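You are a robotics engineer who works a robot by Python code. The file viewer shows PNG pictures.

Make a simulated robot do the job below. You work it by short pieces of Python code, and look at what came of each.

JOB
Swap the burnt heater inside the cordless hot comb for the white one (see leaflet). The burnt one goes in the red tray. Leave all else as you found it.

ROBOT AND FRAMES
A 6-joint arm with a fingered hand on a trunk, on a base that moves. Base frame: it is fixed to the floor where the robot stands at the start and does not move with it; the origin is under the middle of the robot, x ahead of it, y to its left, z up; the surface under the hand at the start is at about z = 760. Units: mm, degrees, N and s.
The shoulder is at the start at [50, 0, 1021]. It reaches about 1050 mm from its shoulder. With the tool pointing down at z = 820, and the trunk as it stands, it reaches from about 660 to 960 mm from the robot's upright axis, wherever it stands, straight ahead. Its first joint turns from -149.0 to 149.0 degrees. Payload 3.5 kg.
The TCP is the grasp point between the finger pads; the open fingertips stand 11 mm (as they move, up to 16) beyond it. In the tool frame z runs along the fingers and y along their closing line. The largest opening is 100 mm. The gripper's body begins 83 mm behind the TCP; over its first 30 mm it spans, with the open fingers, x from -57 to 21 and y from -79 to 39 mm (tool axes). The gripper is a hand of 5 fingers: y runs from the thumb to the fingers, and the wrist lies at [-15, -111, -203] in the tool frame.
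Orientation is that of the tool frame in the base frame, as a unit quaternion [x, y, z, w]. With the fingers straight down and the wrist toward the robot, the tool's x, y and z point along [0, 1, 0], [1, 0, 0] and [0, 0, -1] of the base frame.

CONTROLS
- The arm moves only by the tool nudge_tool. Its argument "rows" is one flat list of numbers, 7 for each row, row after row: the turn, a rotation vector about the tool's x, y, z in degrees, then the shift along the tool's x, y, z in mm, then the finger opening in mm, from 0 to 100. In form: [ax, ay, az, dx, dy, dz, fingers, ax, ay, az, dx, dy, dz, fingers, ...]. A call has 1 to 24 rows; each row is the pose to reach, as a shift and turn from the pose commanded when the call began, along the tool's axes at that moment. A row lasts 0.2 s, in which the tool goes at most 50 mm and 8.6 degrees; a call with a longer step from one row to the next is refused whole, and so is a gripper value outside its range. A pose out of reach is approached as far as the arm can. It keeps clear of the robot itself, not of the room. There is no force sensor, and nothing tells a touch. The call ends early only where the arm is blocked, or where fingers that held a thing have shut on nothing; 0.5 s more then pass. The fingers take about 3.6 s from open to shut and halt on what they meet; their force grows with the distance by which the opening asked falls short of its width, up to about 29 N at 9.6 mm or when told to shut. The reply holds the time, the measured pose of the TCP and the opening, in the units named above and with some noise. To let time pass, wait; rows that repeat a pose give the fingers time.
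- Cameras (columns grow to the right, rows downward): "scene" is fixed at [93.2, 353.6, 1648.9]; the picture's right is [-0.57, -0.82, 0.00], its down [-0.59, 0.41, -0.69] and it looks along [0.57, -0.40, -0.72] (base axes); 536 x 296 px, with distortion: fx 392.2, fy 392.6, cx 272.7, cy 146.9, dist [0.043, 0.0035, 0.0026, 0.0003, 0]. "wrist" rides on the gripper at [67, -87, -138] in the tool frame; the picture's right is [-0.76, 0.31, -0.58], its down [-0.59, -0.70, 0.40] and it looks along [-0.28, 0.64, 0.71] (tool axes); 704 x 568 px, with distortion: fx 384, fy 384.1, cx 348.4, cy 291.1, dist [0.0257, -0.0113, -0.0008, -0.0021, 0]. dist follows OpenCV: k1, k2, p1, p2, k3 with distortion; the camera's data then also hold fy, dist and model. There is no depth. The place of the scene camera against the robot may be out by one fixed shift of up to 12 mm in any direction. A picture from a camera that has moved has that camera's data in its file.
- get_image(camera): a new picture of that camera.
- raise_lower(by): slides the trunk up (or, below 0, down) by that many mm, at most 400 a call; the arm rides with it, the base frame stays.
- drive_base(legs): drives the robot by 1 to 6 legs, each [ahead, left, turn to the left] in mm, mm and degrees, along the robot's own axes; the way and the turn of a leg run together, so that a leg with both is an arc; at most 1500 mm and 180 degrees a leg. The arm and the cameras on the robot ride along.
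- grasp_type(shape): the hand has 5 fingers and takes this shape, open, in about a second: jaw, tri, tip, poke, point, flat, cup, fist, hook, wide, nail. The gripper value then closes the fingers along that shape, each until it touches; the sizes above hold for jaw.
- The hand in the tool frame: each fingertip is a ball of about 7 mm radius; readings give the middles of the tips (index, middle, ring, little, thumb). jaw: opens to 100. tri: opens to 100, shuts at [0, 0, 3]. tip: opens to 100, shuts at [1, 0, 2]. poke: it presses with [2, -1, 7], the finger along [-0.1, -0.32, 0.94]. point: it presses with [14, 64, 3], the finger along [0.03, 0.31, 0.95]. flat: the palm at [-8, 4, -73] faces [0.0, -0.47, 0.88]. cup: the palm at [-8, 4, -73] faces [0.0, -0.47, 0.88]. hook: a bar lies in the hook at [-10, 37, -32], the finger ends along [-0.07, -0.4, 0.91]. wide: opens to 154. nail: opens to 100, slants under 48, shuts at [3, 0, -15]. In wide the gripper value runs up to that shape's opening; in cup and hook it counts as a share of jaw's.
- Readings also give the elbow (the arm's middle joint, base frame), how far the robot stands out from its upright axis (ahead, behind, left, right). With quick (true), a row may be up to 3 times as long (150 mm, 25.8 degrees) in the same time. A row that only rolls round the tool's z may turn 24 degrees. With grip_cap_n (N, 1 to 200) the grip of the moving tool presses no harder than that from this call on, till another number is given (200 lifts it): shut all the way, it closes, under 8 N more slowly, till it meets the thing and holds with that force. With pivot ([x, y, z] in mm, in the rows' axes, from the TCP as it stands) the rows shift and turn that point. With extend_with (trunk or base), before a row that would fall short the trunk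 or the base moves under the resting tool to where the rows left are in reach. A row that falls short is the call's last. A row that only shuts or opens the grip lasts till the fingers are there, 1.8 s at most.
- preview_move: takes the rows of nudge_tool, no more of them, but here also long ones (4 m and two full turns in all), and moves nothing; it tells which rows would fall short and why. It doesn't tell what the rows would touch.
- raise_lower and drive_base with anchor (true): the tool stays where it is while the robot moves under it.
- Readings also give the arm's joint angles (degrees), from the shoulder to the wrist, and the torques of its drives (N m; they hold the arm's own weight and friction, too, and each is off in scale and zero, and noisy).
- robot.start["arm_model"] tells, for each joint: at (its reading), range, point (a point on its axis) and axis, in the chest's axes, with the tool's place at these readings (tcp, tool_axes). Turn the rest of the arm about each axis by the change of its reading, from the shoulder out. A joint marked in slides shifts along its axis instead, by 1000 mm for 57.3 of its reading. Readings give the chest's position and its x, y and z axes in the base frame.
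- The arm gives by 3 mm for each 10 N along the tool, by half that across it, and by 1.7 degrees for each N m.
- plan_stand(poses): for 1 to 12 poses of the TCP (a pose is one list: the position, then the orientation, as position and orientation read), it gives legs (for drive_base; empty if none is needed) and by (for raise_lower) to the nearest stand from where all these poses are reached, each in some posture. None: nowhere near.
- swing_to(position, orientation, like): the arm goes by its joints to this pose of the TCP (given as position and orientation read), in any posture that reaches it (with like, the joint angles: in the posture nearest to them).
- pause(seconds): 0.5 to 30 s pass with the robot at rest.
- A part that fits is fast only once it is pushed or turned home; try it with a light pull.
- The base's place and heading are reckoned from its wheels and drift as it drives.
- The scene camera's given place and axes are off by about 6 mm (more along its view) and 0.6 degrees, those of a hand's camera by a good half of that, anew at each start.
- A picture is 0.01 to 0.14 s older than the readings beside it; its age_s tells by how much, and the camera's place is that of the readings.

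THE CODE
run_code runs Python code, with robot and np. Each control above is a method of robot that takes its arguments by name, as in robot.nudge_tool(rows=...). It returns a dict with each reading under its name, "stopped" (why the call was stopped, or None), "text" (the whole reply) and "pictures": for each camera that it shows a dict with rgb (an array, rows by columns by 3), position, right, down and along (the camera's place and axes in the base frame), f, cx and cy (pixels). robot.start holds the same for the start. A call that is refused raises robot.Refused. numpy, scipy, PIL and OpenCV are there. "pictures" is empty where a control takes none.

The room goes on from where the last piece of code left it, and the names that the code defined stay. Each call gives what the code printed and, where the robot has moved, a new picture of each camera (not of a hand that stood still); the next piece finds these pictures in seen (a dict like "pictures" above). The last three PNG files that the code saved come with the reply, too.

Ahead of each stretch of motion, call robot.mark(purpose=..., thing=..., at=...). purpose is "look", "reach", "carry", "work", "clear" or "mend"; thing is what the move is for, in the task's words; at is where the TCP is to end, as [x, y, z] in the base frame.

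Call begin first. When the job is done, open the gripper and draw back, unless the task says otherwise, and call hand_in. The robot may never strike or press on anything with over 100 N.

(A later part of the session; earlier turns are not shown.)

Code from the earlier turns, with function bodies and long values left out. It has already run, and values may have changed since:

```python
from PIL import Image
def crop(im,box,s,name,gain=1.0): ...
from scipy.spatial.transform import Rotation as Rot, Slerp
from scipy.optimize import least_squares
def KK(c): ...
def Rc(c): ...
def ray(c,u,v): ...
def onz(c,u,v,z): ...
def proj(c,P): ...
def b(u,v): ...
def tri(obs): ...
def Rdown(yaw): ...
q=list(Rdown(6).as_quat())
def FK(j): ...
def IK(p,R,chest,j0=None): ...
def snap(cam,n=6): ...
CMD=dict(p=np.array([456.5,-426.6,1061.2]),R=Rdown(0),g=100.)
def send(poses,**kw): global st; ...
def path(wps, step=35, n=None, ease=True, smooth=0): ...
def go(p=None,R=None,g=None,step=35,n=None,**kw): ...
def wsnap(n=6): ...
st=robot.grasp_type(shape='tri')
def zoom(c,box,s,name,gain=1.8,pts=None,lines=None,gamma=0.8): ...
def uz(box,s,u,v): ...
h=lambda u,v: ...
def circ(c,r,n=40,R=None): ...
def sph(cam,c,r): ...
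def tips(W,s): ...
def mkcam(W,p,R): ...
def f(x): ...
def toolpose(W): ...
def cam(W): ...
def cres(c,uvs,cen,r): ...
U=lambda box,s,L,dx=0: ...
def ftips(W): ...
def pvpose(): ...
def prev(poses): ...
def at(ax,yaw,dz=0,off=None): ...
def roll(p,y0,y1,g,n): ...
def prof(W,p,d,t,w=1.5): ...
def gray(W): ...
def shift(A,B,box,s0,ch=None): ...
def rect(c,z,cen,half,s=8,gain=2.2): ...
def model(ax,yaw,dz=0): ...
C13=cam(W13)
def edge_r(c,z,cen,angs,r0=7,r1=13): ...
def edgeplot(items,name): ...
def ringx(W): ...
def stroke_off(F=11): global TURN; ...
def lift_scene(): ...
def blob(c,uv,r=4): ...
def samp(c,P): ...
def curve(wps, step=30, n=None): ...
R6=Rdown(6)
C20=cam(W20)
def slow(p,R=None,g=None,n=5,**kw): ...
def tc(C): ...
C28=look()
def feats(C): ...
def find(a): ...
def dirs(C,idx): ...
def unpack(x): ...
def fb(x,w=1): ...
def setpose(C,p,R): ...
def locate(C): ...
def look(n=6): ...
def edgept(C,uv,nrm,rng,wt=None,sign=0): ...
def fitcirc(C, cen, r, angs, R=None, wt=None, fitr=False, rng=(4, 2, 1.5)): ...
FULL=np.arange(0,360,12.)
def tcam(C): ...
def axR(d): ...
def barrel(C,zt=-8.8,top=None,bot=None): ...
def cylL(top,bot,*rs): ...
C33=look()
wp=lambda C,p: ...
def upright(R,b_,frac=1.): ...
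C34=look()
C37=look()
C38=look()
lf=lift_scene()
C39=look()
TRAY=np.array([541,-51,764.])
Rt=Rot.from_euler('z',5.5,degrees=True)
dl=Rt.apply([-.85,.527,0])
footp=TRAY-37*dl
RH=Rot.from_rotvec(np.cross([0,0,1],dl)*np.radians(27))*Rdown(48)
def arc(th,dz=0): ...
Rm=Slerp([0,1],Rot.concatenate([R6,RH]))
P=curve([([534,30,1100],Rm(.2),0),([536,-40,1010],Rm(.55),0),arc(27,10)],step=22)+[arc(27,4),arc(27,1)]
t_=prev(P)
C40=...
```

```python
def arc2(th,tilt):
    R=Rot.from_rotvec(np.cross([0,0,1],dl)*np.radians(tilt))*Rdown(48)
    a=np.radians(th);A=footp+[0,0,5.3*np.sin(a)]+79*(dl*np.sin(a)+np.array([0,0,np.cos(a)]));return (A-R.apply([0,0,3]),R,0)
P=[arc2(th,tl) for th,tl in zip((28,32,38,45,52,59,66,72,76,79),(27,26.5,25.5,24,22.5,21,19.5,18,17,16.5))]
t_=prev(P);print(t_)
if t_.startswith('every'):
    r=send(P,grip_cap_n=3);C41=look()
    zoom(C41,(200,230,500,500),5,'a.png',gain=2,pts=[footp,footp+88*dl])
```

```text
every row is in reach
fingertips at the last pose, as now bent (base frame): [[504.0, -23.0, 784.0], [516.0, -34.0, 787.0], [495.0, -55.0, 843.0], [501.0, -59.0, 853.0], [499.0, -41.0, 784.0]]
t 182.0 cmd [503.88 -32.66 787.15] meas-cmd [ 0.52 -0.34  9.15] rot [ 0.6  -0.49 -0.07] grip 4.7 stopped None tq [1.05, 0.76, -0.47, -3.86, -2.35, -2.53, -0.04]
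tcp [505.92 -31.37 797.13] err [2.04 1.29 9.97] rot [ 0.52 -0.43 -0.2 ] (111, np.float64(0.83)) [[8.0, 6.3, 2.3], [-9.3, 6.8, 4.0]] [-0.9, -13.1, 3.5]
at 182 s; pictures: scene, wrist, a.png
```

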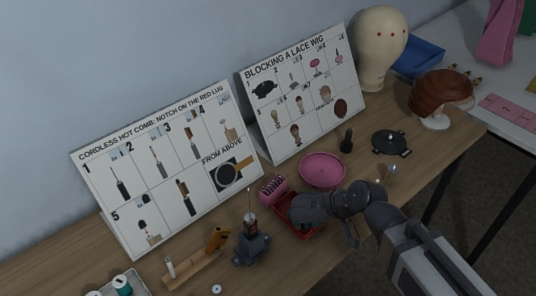

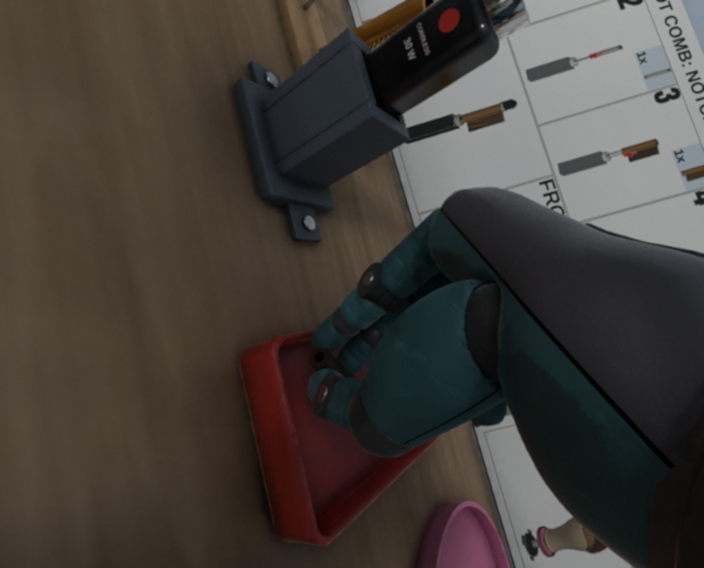

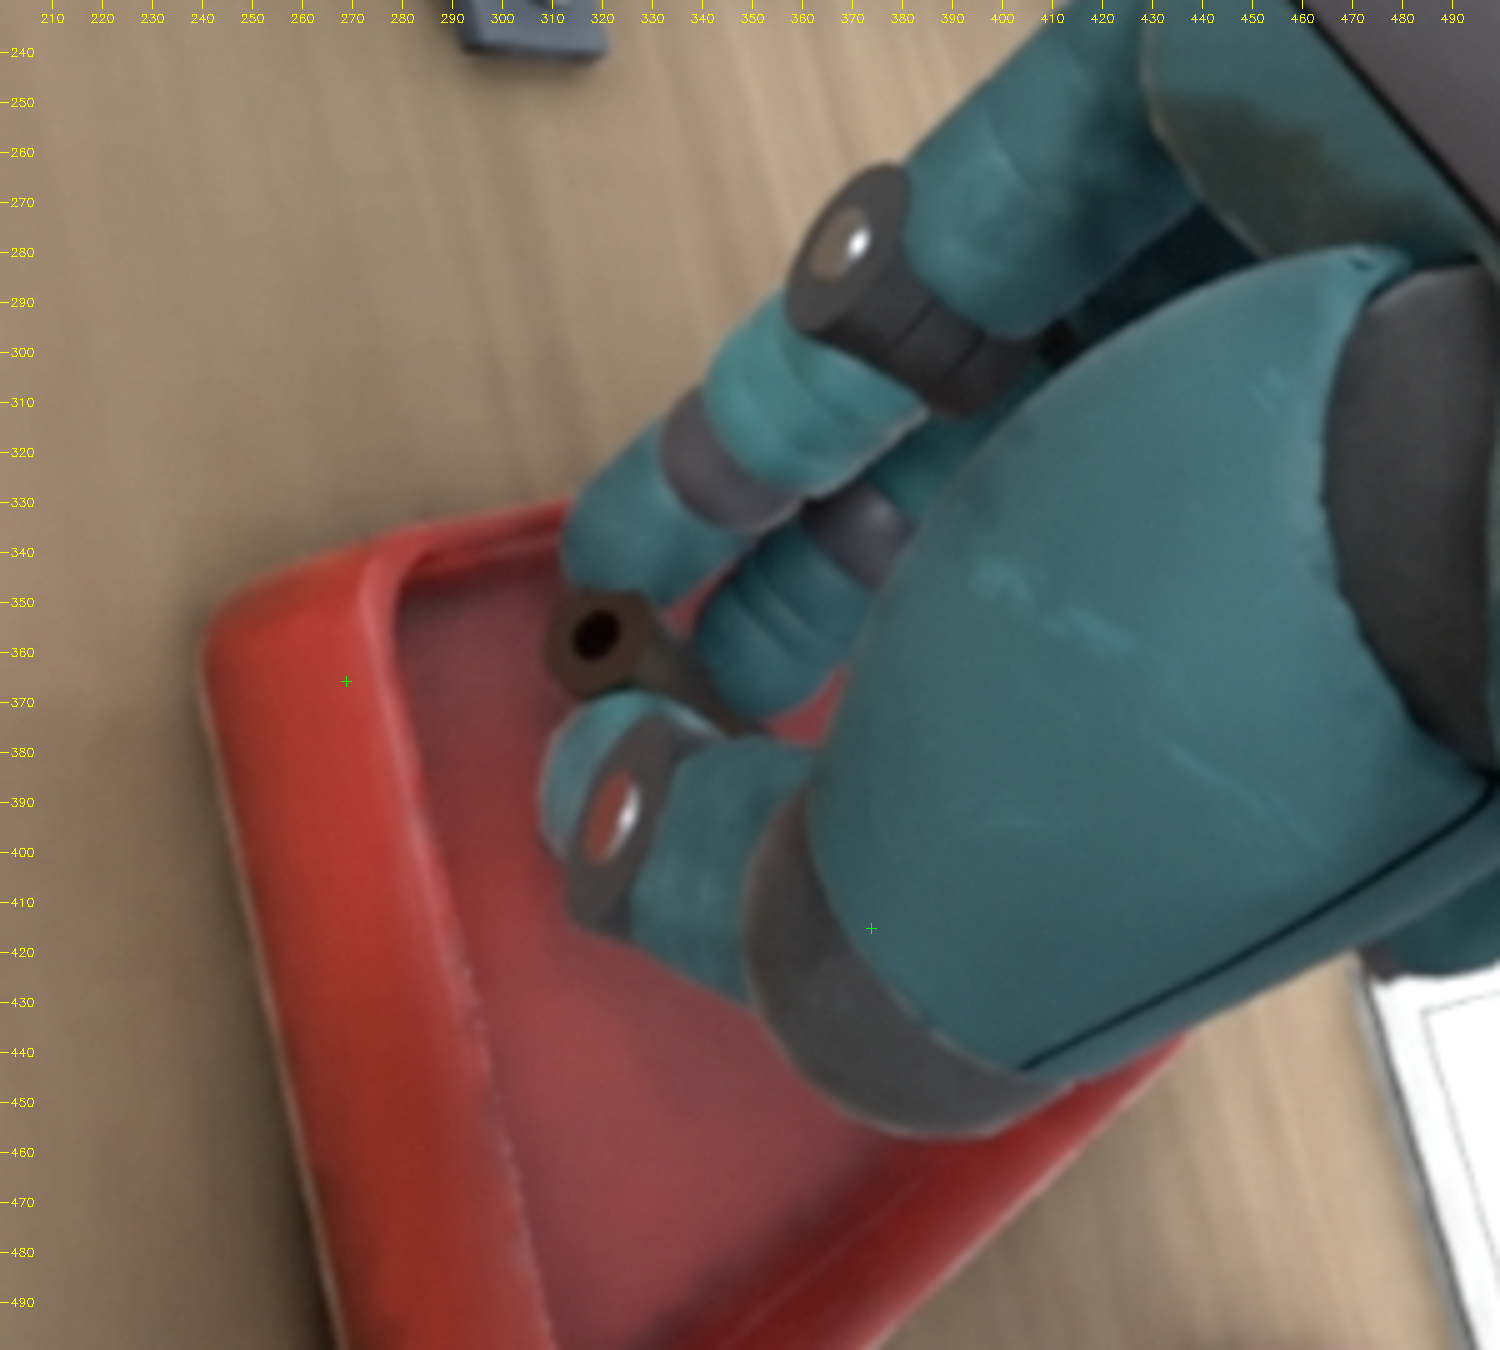

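```python
def jac(j,Pw):
    ch=np.array([-152.5,1.2,1021.1]);p,R=FK(j);loc=R.T@(Pw-ch-p);J=[]
    for i in(0,1,3,4,5,6):
        j2=np.array(j,float);j2[i]+=.01;p2,R2=FK(j2);J.append((p2+R2@loc-p-R@loc)/1000/np.radians(.01))
    return np.array(J)
dt=np.array([1.05,0.76-9.8,-3.86+2.3,-2.35-.9,-2.53-.9,-.04]);wt=1/np.array([.6,.8,1.5,.25,.25,.08])
print(st['joint angles'],st['elbow'])
for n,Pw in dict(foot=footp,thumbIP=wp(C41,[0,-30,0]),tips=wp(C41,[8,7,9]),cam=wp(C41,[67,-87,-125]),little=wp(C41,[-45,10,-25])).items():
    J=jac(st['joint angles'],Pw);F=np.linalg.lstsq(-J*wt[:,None],dt*wt,rcond=None)[0];print(n,Pw,F,(-J@F-dt)*wt)
print('rim corner',tri([(C40,108,287),(C41,275,341)]),tri([(C40,128,512),(C41,322,541)]))
Image.fromarray(np.hstack([rect(c,785,(545,-45),90,3) for c in (C39,C40,C41)])).save('b.png')
zoom(snap('scene'),(260,165,400,270),10,'a.png')
```

```text
[11.8, 85.7, 0.0, 1.3, 35.1, -55.1, -77.5] [292.1, -81.2, 992.8]
foot [574.17 -67.39 764.  ] [ 2.33  2.61 12.88] [ 1.46 -0.14  0.53  6.83  6.32  9.36]
thumbIP [486.09 -53.72 794.47] [ 8.23  4.28 17.01] [ 3.2  -3.21 -2.87  4.1   4.98  2.76]
tips [507.28 -21.96 786.94] [ 8.51  2.66 16.07] [ 1.28 -3.06 -3.33  2.98  3.08 -0.4 ]
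cam [368.61 -37.43 890.88] [13.05 -1.    9.8 ] [-1.69  3.44 -7.09  9.86  9.12 -6.26]
little [537.65 -50.5  834.24] [ 6.15  1.63 15.77] [ 0.52 -2.57 -1.94  6.26  4.11  6.5 ]
rim corner (array([467.63, -20.37, 800.55]), array([-1.3 ,  5.08,  0.98, -5.73])) (array([471.37, -90.68, 803.4 ]), array([-0.22,  1.54,  0.23, -1.67]))
at 182 s; pictures: b.png, a.png
```

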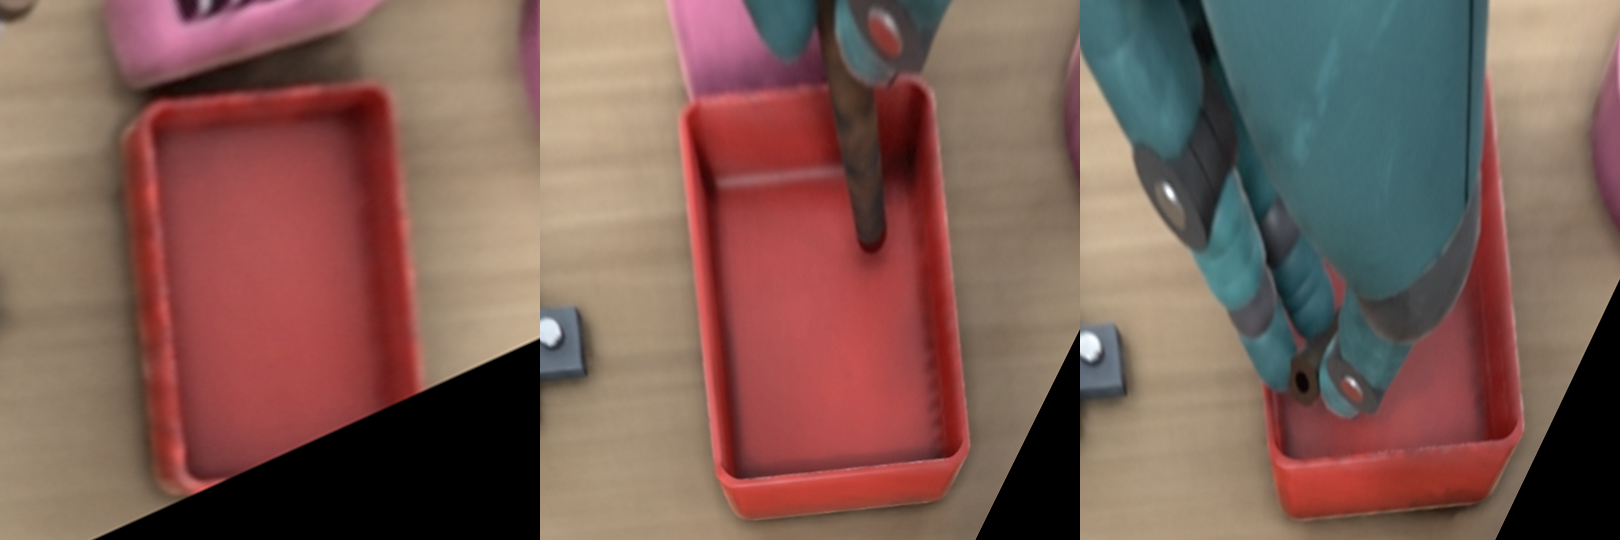

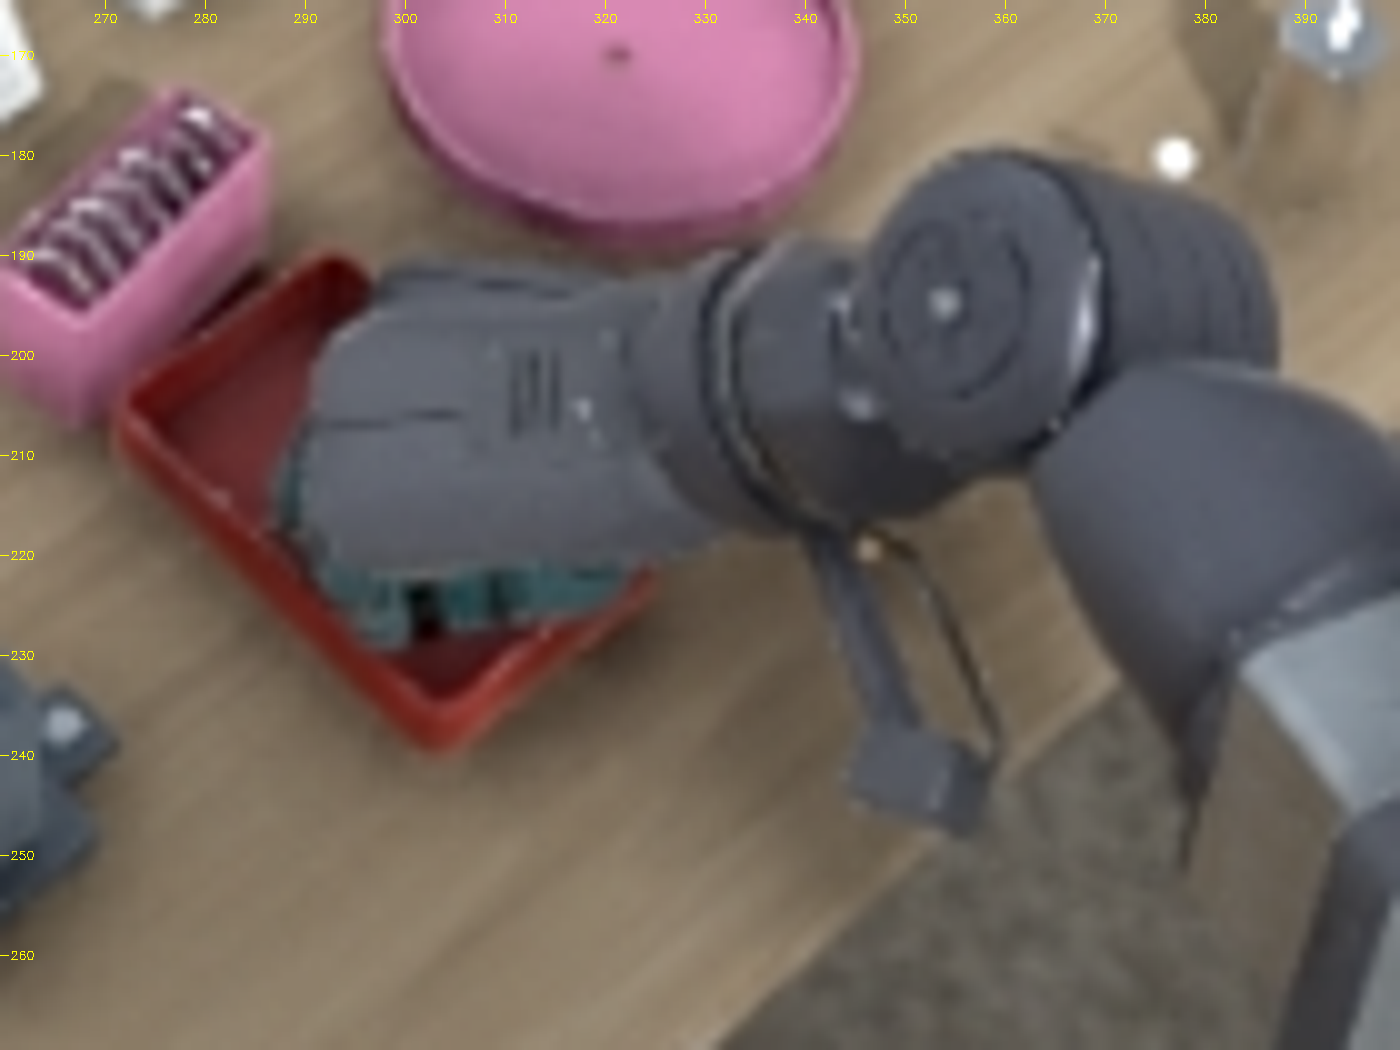

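```python
Rq=CMD['R']
robot.mark(purpose='mend',thing='burnt heater (fingertip off the rim, lay it in the red tray)',at=[502,-49,786])
P=[(np.array(p,float),Rq,0) for p in([504,-33,798],[503,-40,799],[502,-47,796],[502,-49,790],[502,-49,786])]
t_=prev(P);print(t_)
if t_.startswith('every'):
    r=send(P+[(P[-1][0],Rq,24)]);C42=look()
    zoom(C42,(200,230,500,500),5,'a.png',gain=2)
```

```text
every row is in reach
fingertips at the last pose, as now bent (base frame): [[502.0, -39.0, 783.0], [515.0, -50.0, 786.0], [494.0, -71.0, 838.0], [499.0, -76.0, 849.0], [495.0, -60.0, 783.0]]
t 185.2 cmd [502. -49. 786.] meas-cmd [ 1.3 -0.1  0.7] rot [-0.12 -0.09 -0.04] grip 25.1 stopped None tq [0.02, 9.38, -0.22, -3.02, 1.02, 0.63, -0.05]
tcp [504.58 -47.46 788.51] err [2.58 1.54 2.51] rot [-0.09 -0.04 -0.09] (90, np.float64(0.63)) [[7.9, 18.8, 2.9], [-9.4, 17.4, 3.2]] [0.1, -16.3, 2.0]
at 185 s; pictures: scene, wrist, a.png
```

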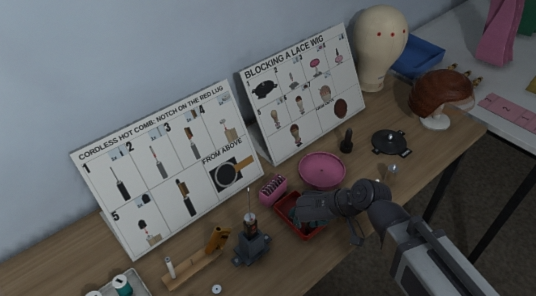

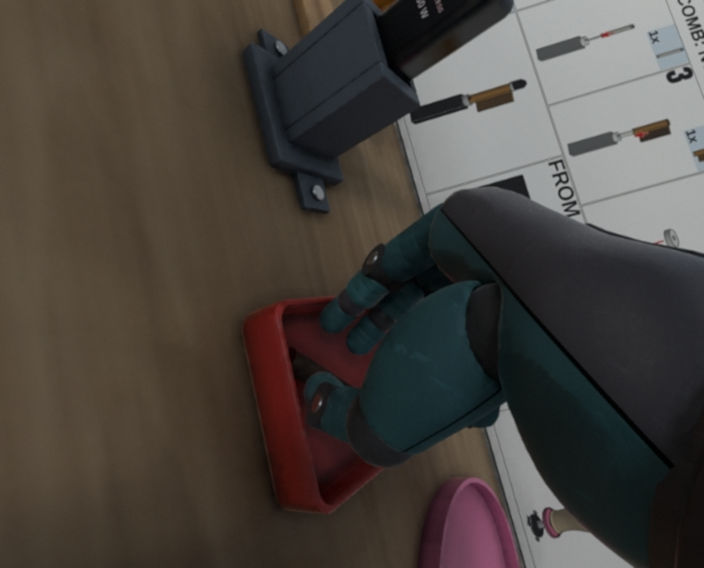

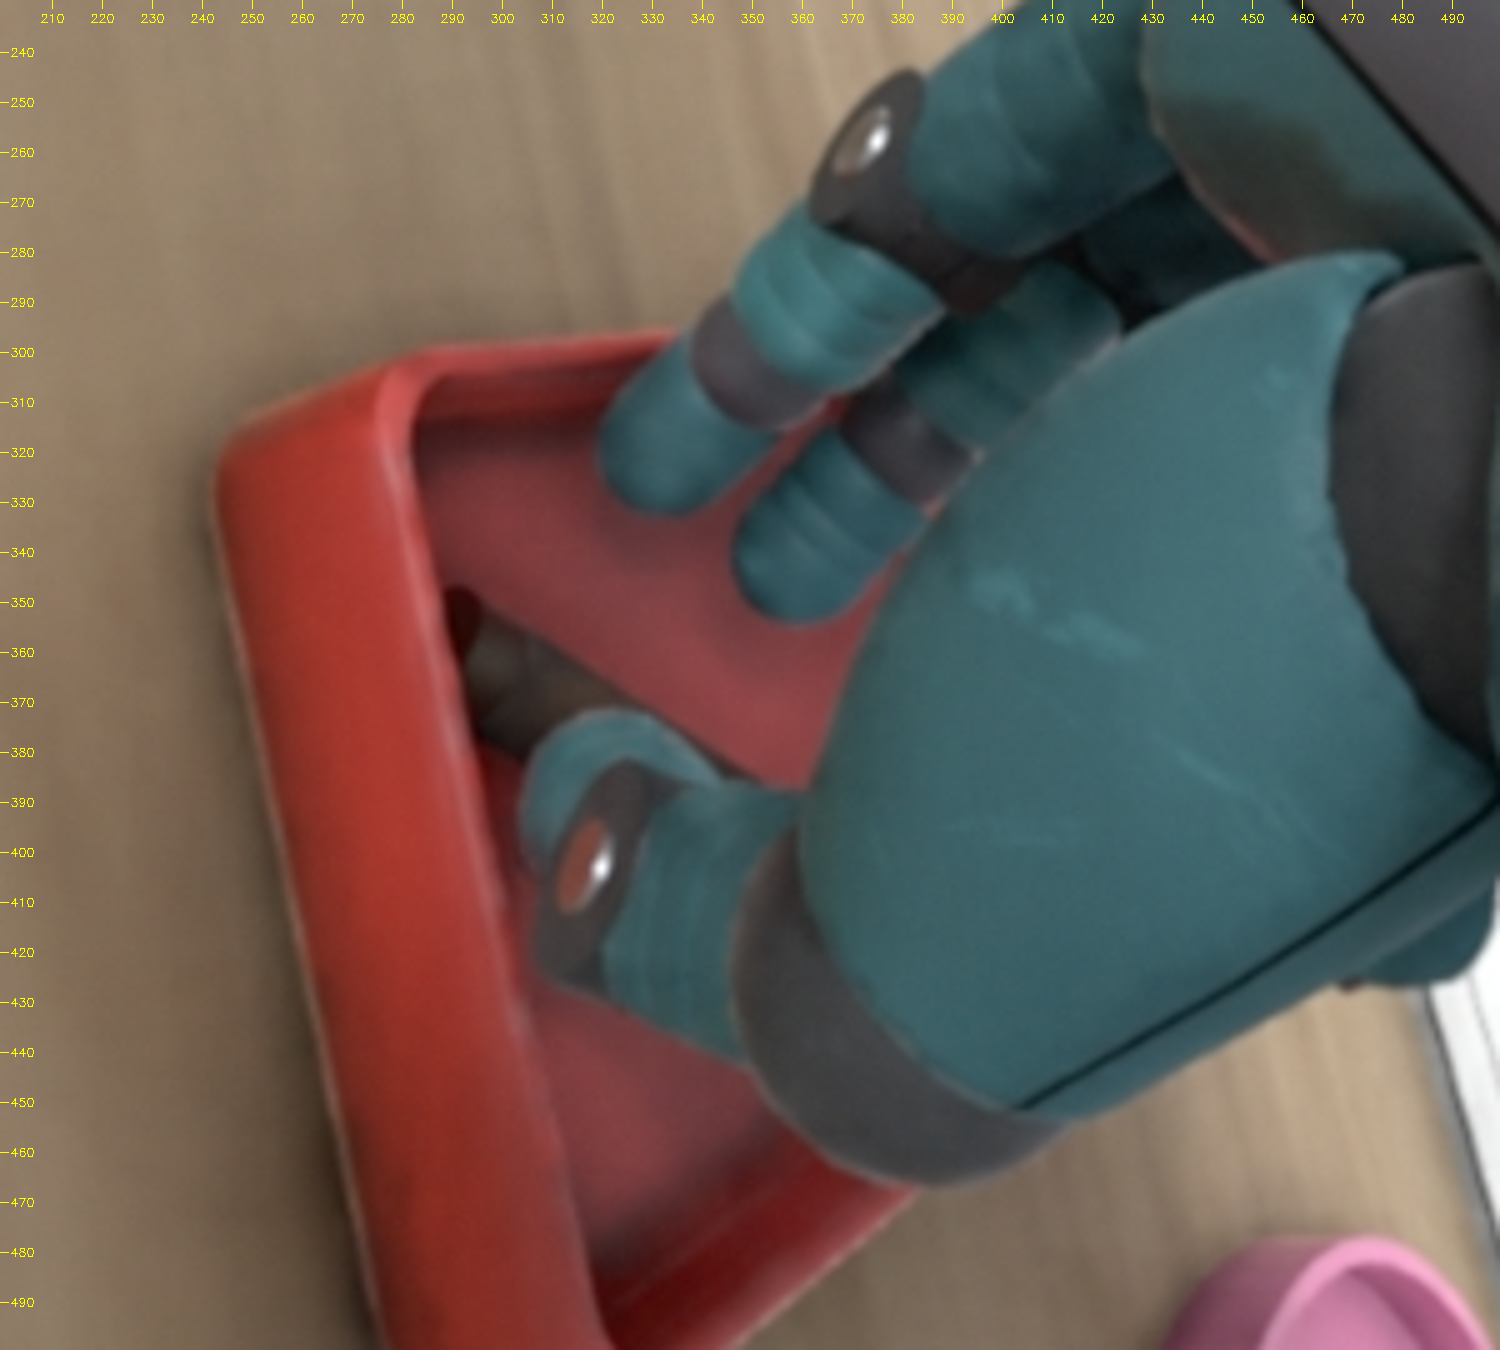

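```python
robot.mark(purpose='reach',thing='white heater',at=[575,290.6,852])
P=curve([([508,-49,850],Slerp([0,1],Rot.concatenate([Rq,R6]))(.2),26),([530,-25,1045],Rdown(10),26),([555,170,1060],R6,26),([574.7,285,1000],R6,26),([574.7,290.6,884],R6,26)],n=24)
t_=prev(P);print(t_)
if t_.startswith('every'):
    r=send(P);C43=look();S43=snap('scene')
    zoom(C43,(200,320,390,440),8,'a.png',gain=1.8,lines=cylL(np.array([575.2,290.6,859]),np.array([574.3,290.3,770.5]),5.3))
    zoom(S43,(220,160,360,270),8,'b.png')
```

```text
every row is in reach
fingertips at the last pose, as now bent (base frame): [[593.0, 300.0, 882.0], [593.0, 283.0, 882.0], [559.0, 265.0, 930.0], [561.0, 256.0, 939.0], [559.0, 289.0, 883.0]]
t 191.1 cmd [574.7 290.6 884. ] meas-cmd [ 0.4 -0.5  2. ] rot [-0.24 -0.09  0.32] grip 27.6 stopped None tq [0.15, 12.09, -0.64, 3.88, -0.15, 1.02, -0.01]
tcp [574.59 289.79 886.22] err [-0.11 -0.81  2.22] rot [-0.08 -0.04  0.27] (104, np.float64(0.72)) [[9.5, 20.0, 3.6], [-8.7, 20.0, 3.8]] [0.1, -21.1, 2.5]
at 191 s; pictures: scene, wrist, a.png, b.png
```

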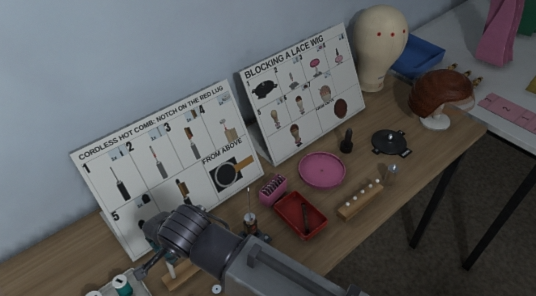

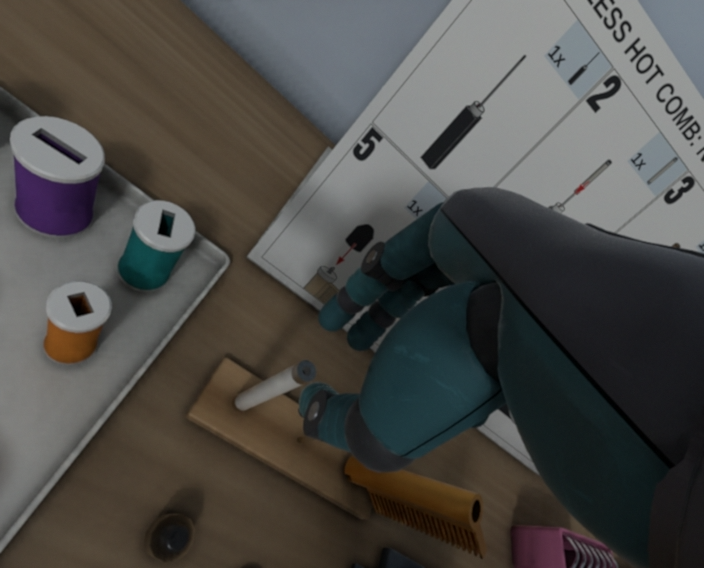

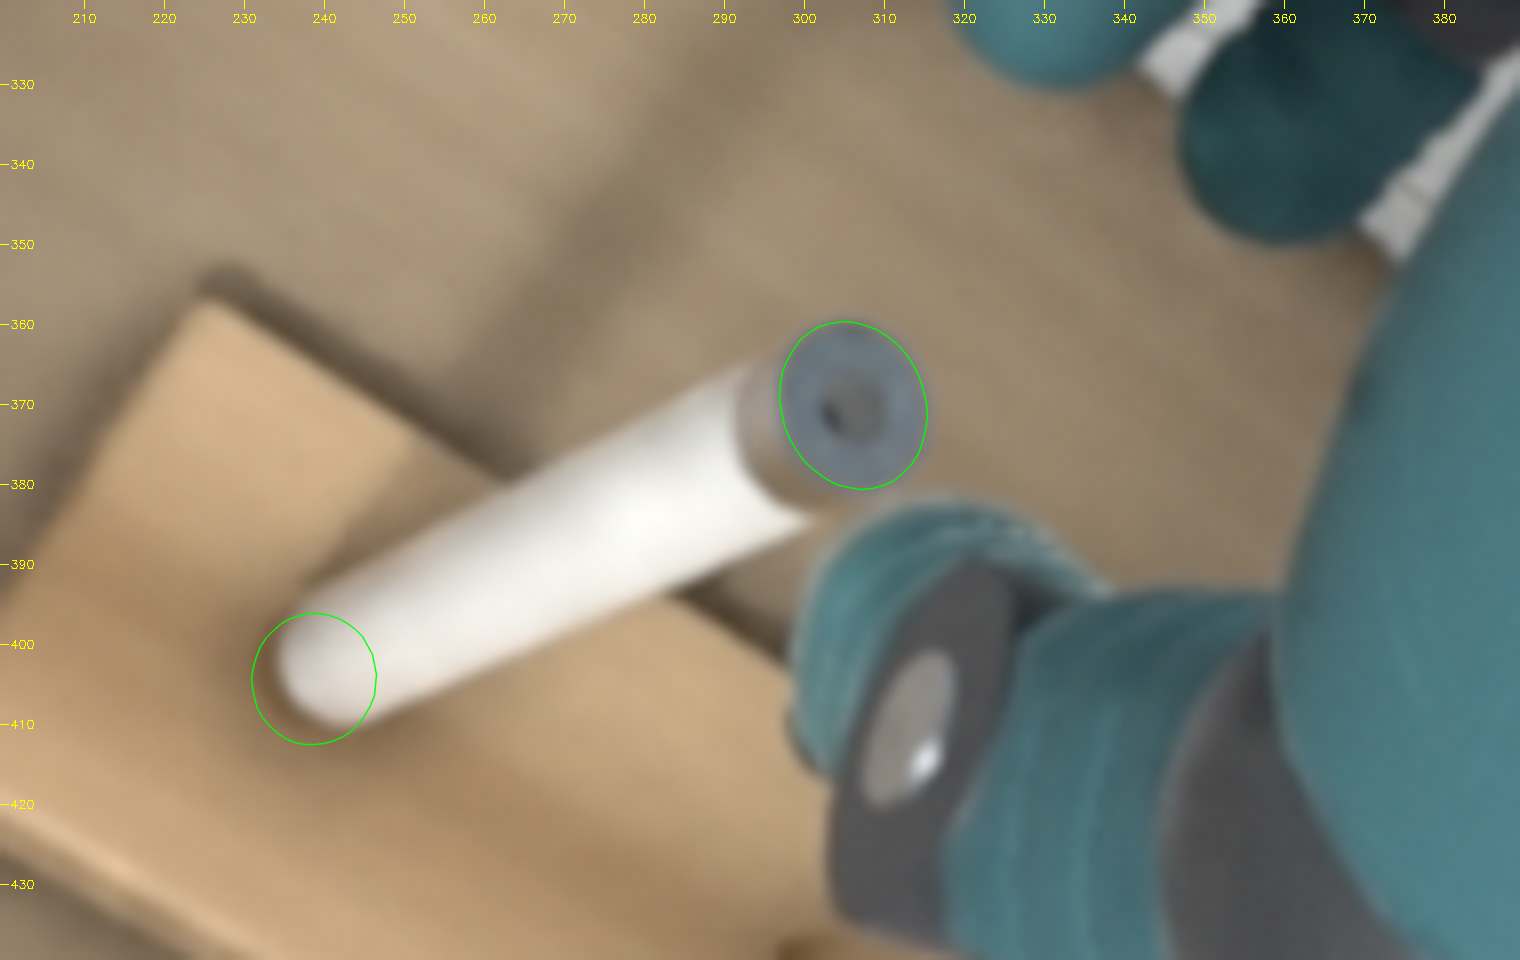

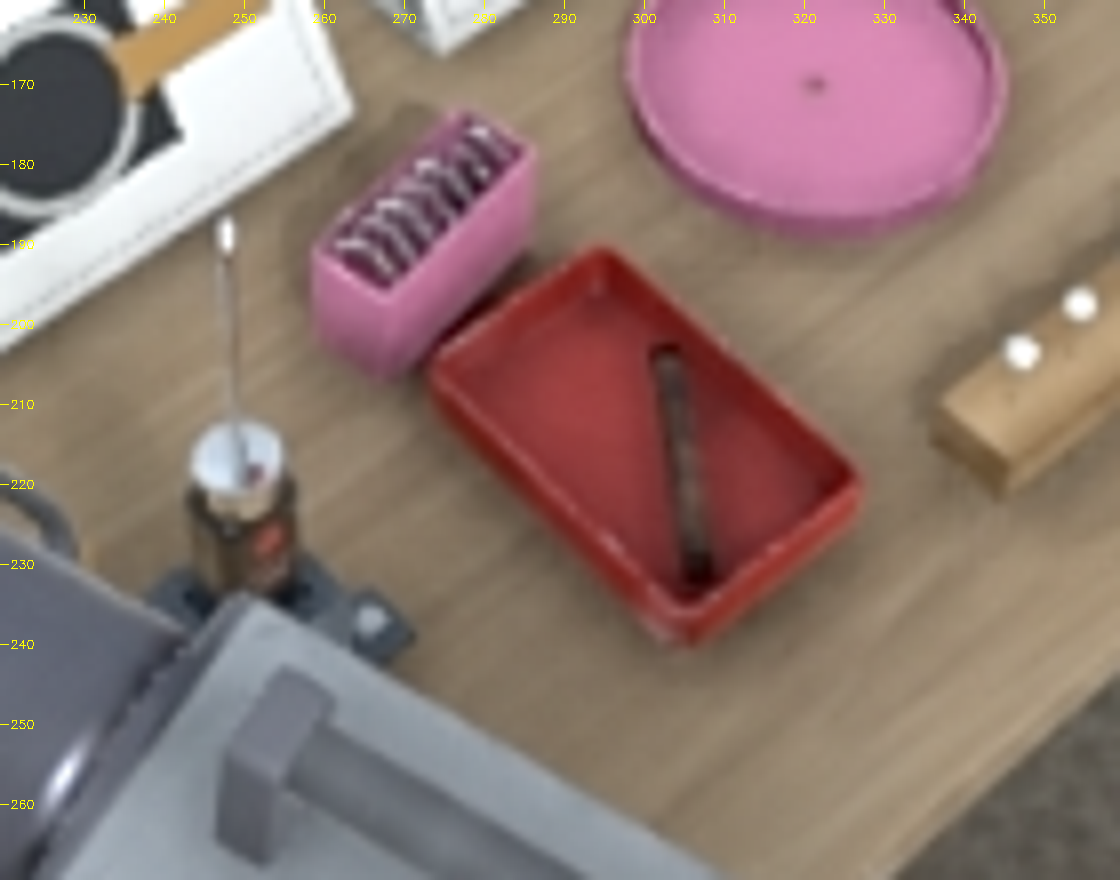

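```python
r=send(slow([574.8,291.2,851.5],n=6))
C44=look()
T=tcam(C44);zt=C44['tcp'][2]-859;c_=fitcirc(T,[0,0,zt],5.3,FULL,fitr=True);print(c_)
if np.linalg.norm(c_[0][:2]-[-.3,.5])<1.5:
    r=send([(CMD['p'],R6,0)],grip_cap_n=5);C45=look()
    Image.fromarray(np.vstack([zoom(c,(220,320,390,420),8,None,gain=2) for c in(C44,C45)])).save('a.png')
else: zoom(C44,(220,320,390,420),8,'a.png',gain=2)
```

```text
t 192.6 cmd [574.8 291.2 851.5] meas-cmd [ 0.1 -0.2  1.4] rot [-0.24 -0.09  0.32] grip 27.6 stopped None tq [-0.08, 11.52, -0.33, 1.99, -0.3, 1.15, 0.01]
tcp [575.19 290.03 852.48] err [ 0.39 -1.17  0.98] rot [-0.09 -0.04  0.32] (59, np.float64(0.69)) [[9.5, 20.0, 3.6], [-8.7, 20.0, 3.8]] [0.1, -21.1, 2.5]
(array([ 0.23,  0.09, -6.52]), np.float64(5.526262528813981), np.float64(0.056628496745338985))
t 194.7 cmd [574.8 291.2 851.5] meas-cmd [ 0.  -0.3  1.4] rot [-0.24 -0.09  0.32] grip 3.1 stopped None tq [-0.03, 12.08, -0.97, 2.48, -0.18, 1.17, -0.06]
tcp [575.26 289.9  852.39] err [ 0.46 -1.3   0.89] rot [-0.13 -0.03  0.29] (57, np.float64(0.57)) [[9.1, 12.1, 3.0], [-8.0, 2.0, 4.1]] [0.3, -7.8, 3.6]
at 195 s; pictures: scene, wrist, a.png
```

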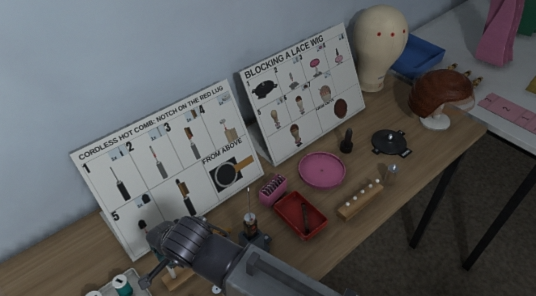

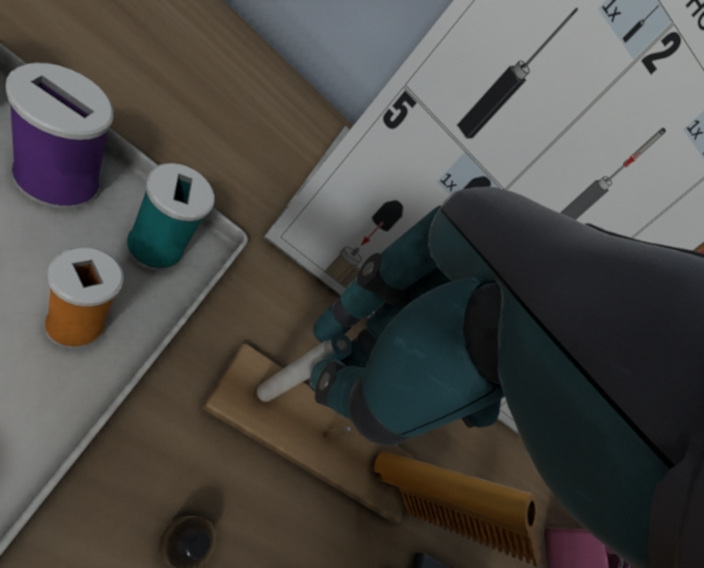

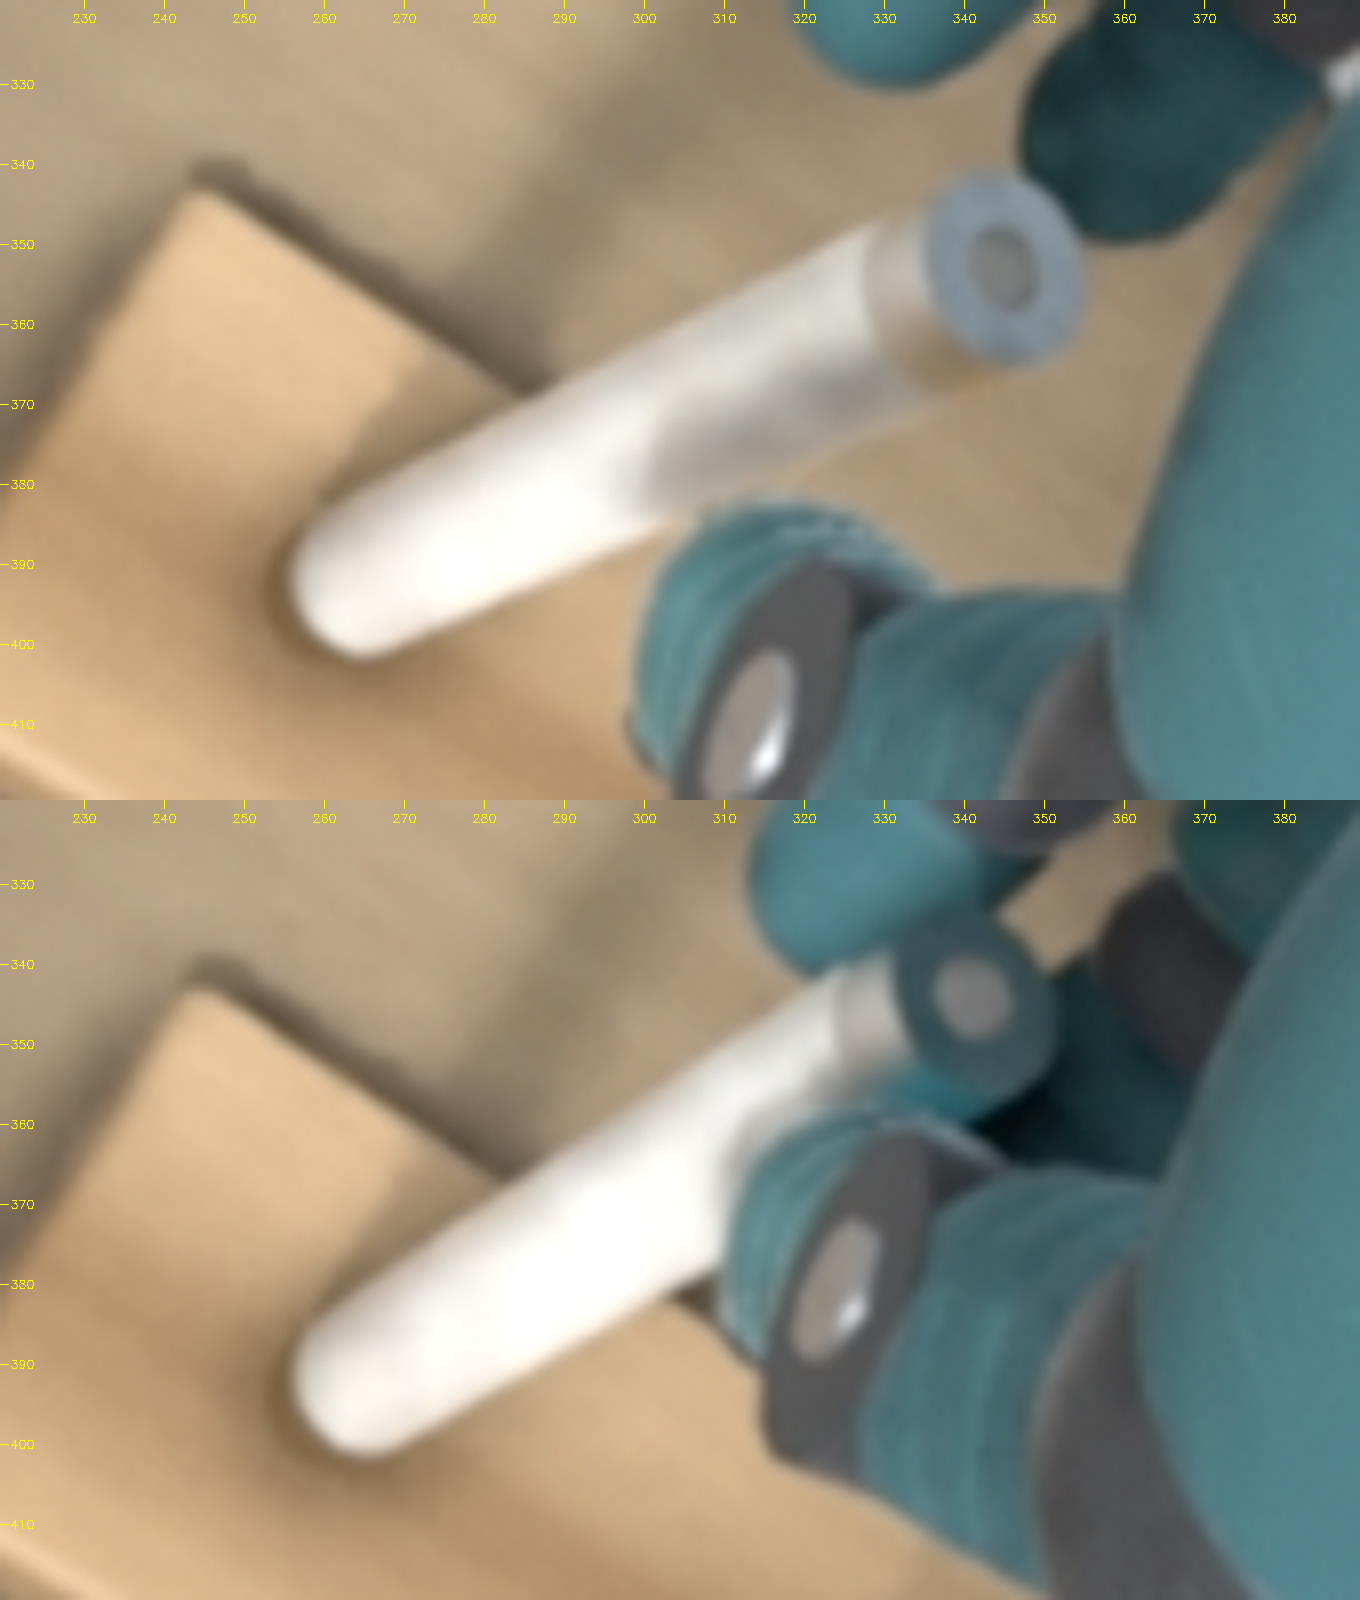

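```python
robot.mark(purpose='carry',thing='white heater (onto the rod)',at=[534,100,1106])
pz=CMD['p']+R6.apply([-3,-2.7,0])
r=send([(pz+[0,0,dz],R6,0) for dz in(1,4,10,18,28,38,44)])
C46=look()
Image.fromarray(np.vstack([zoom(c,(220,320,390,420),8,None,gain=2) for c in(C45,C46)])).save('a.png')
```

```text
t 196.6 cmd [572.43 287.93 895.5 ] meas-cmd [-0.43  0.37  0.4 ] rot [-0.24 -0.09  0.32] grip 3.9 stopped None tq [0.64, 11.54, -0.36, 4.69, -0.04, 1.11, 0.0]
tcp [573.28 288.2  896.92] err [0.85 0.26 1.42] rot [-0.13 -0.05  0.18] (114, np.float64(0.7)) [[9.1, 12.1, 3.0], [-8.5, 1.1, 3.3]] [0.6, -8.1, 1.5]
at 197 s; pictures: scene, wrist, a.png
```

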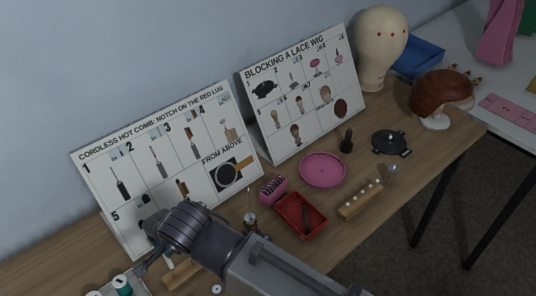

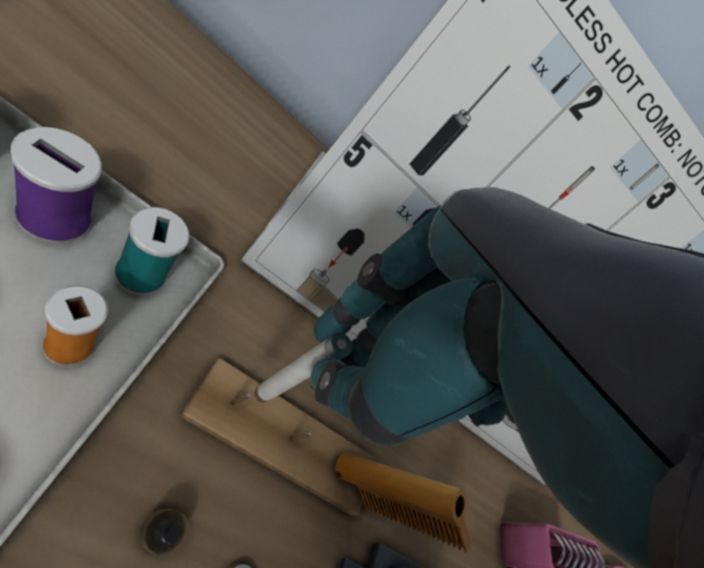

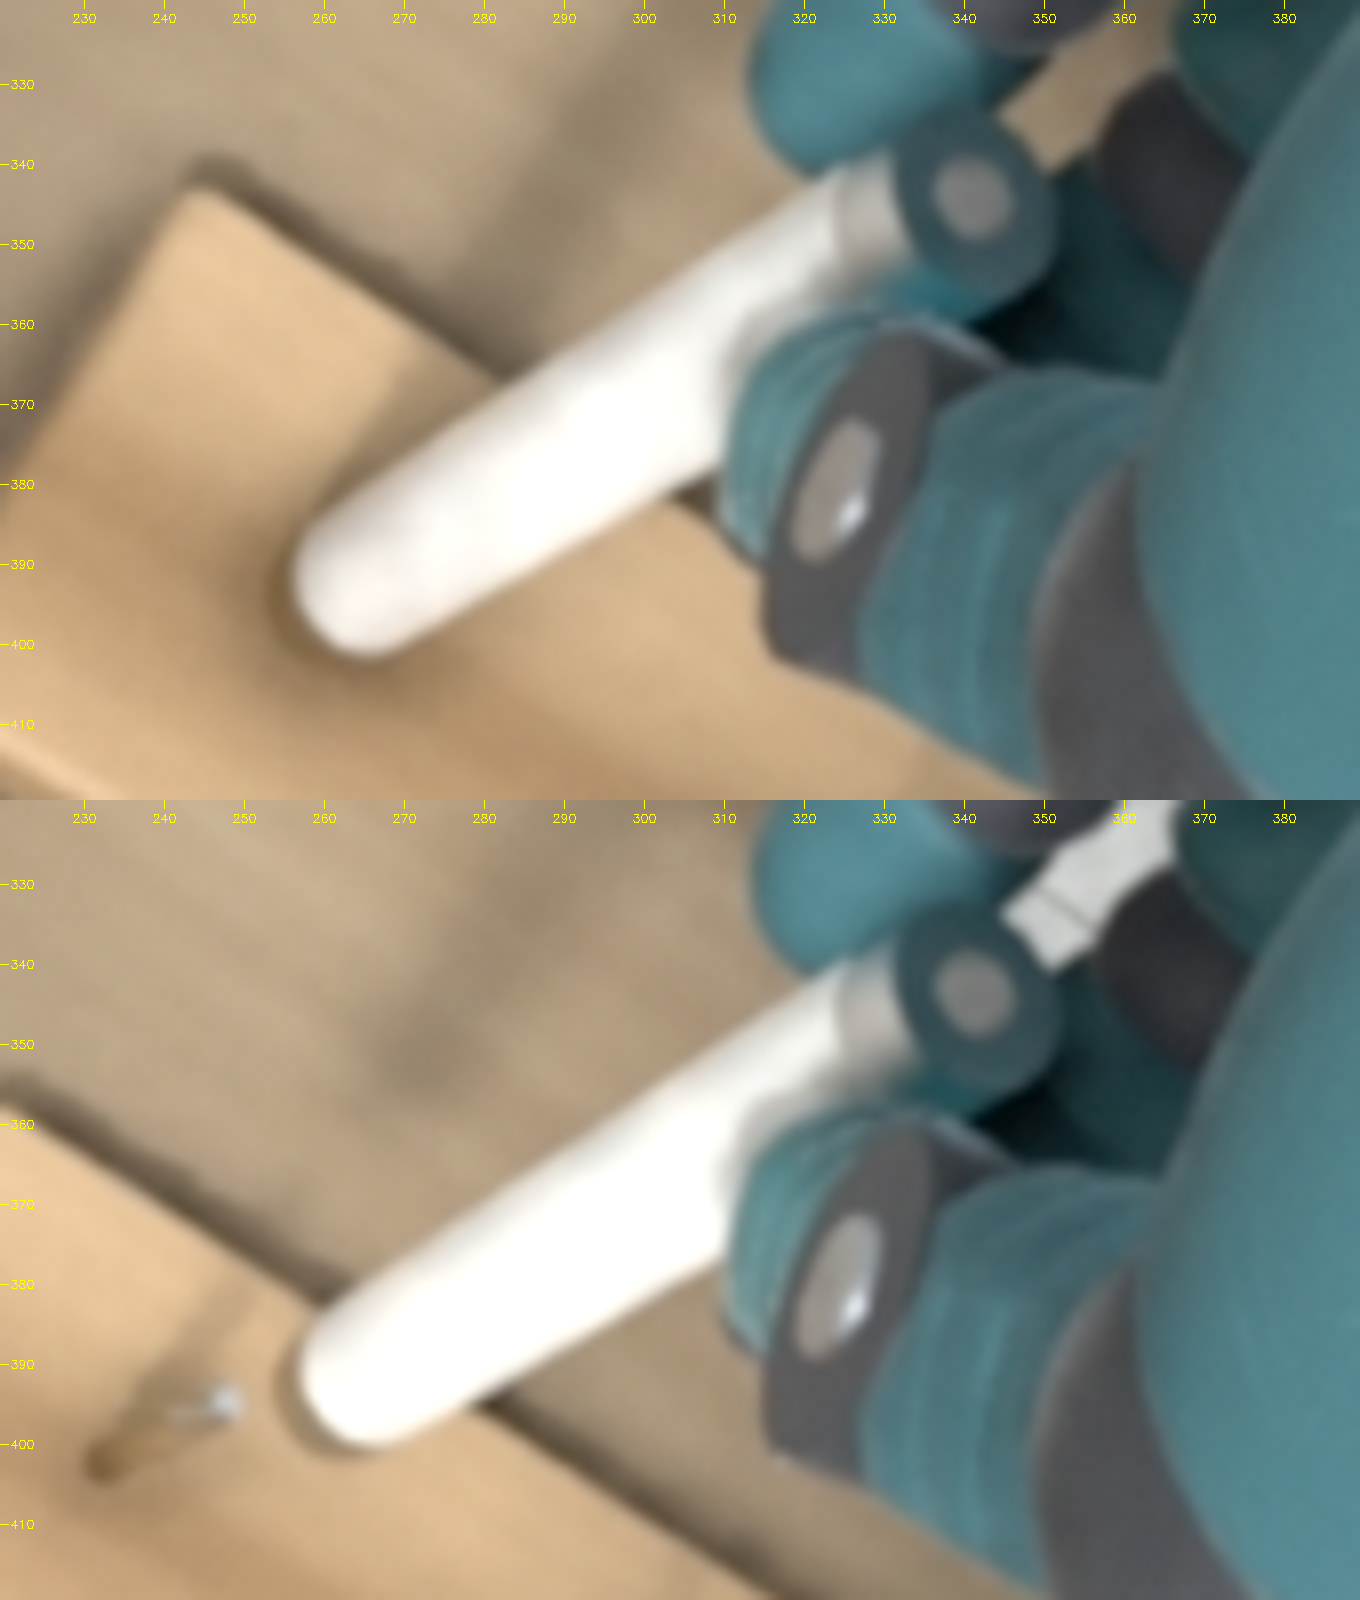

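```python
HALF=np.arange(-85,86,8.5)
for z in(774,775.5,777,778.5):
    print(z,[np.r_[(q:=fitcirc(C,onz(C,*uv,z),5.5,HALF,wt=(0,-.5,-1),fitr=False))[0][:2],q[2]] for C,uv in((C28,(313.5,168)),(C20,(339,279)),(C43,(242,401.5)),(C44,(264.5,392)))])
print('r',fitcirc(C44,onz(C44,264.5,392,776.5),5.5,HALF,wt=(0,-.5,-1),fitr=True))
for z in(769,770,771,772): print('foot',z,[fitcirc(C,onz(C,*uv,z),5.5,HALF,wt=(1,1,1))[0][:2] for C,uv in((C28,(309,174)),(C20,(334,283)))])
for z in(858,859,860): print('top',z,[fitcirc(C,onz(C,*proj(C,[575.2,290.6,859])[0],z),5.5,FULL)[0][:2] for C in(C43,C44,C33,C34)])
print('hole',fitcirc(C44,[575.2,290.3,859],2.4,FULL,wt=(0,.5,1),fitr=True,rng=(2,1.5,1)))
def heater(C,zt=-6.6,top=None,wb=None,LW=82.7,LT=88.7):
    T=tcam(C);top=np.array([3.6,3,zt]) if top is None else top;wb=np.array([-1,-.5,zt+LW]) if wb is None else wb
    for i in range(3):
        R=axR(wb-top);top,rr,e1=fitcirc(T,top,2.4,FULL,R,fitr=True,rng=(2.5,1.5));top=onz(T,*proj(T,top)[0],zt)
        wb,_,e2=fitcirc(T,wb,5.45,HALF,R,wt=(0,-.5,-1),rng=(4,2,1.5) if i==0 else (1.5,))
        o_,d=ray(T,*proj(T,wb)[0]);k=least_squares(lambda k:np.linalg.norm(o_+k*d-top)-LW,[250]).x[0];wb=o_+k*d
    ax=(wb-top)/LW;bot=top+LT*ax;print('top',top,round(rr,2),'bot',bot,'tilt',np.degrees(ax[:2]),round(e1,2),round(e2,2));return top,bot,wb
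h44=heater(C44,top=np.array([.2,.1,-6.6]));h45=heater(C45);h46=heater(C46)
zoom(tcam(C46),(220,320,390,420),8,'a.png',gain=1.6,lines=cylL(h46[0],h46[1],2.4,5.5))
zoom(C39,(175,380,275,445),14,'b.png',gain=1.3)
```

```text
774 [array([578.  , 290.62,   0.08]), array([578.21, 289.68,   0.08]), array([576.17, 289.95,   0.07]), array([576.38, 289.54,   0.06])]
775.5 [array([576.13, 290.46,   0.08]), array([576.86, 290.06,   0.08]), array([575.64, 290.26,   0.07]), array([575.77, 289.91,   0.06])]
777 [array([574.24, 290.33,   0.11]), array([575.52, 290.43,   0.08]), array([575.1 , 290.58,   0.07]), array([575.15, 290.26,   0.06])]
778.5 [array([572.35, 290.19,   0.12]), array([574.18, 290.79,   0.07]), array([574.56, 290.88,   0.12]), array([574.54, 290.64,   0.1 ])]
r (array([574.98, 290.28, 776.5 ]), np.float64(5.167363960528089), np.float64(0.04981608212797006))
foot 769 [array([576.7 , 290.38]), array([574.81, 288.65])]
foot 770 [array([575.49, 290.28]), array([573.93, 288.95])]
foot 771 [array([574.3 , 290.19]), array([573.56, 288.66])]
foot 772 [array([573.1 , 290.11]), array([572.71, 288.88])]
top 858 [array([575.68, 290.25]), array([575.96, 289.87]), array([575.18, 291.  ]), array([575.29, 290.89])]
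top 859 [array([575.11, 290.57]), array([575.26, 290.28]), array([574.91, 290.93]), array([574.99, 290.92])]
top 860 [array([574.55, 290.89]), array([574.54, 290.7 ]), array([574.63, 290.84]), array([574.68, 290.95])]
hole (array([575.16, 290.28, 859.  ]), np.float64(2.408174441581154), np.float64(0.06573563331534715))
top [ 0.29 -0.06 -6.6 ] 2.41 bot [ 0.18  0.15 82.1 ] tilt [-0.07  0.13] 0.06 0.06
top [ 3.69  2.46 -6.6 ] 2.37 bot [-0.11  0.03 81.99] tilt [-2.45 -1.57] 0.12 0.06
top [ 3.68  2.79 -6.6 ] 2.4 bot [-0.24  0.82 81.99] tilt [-2.53 -1.27] 0.1 0.07
at 197 s; pictures: a.png, b.png
```

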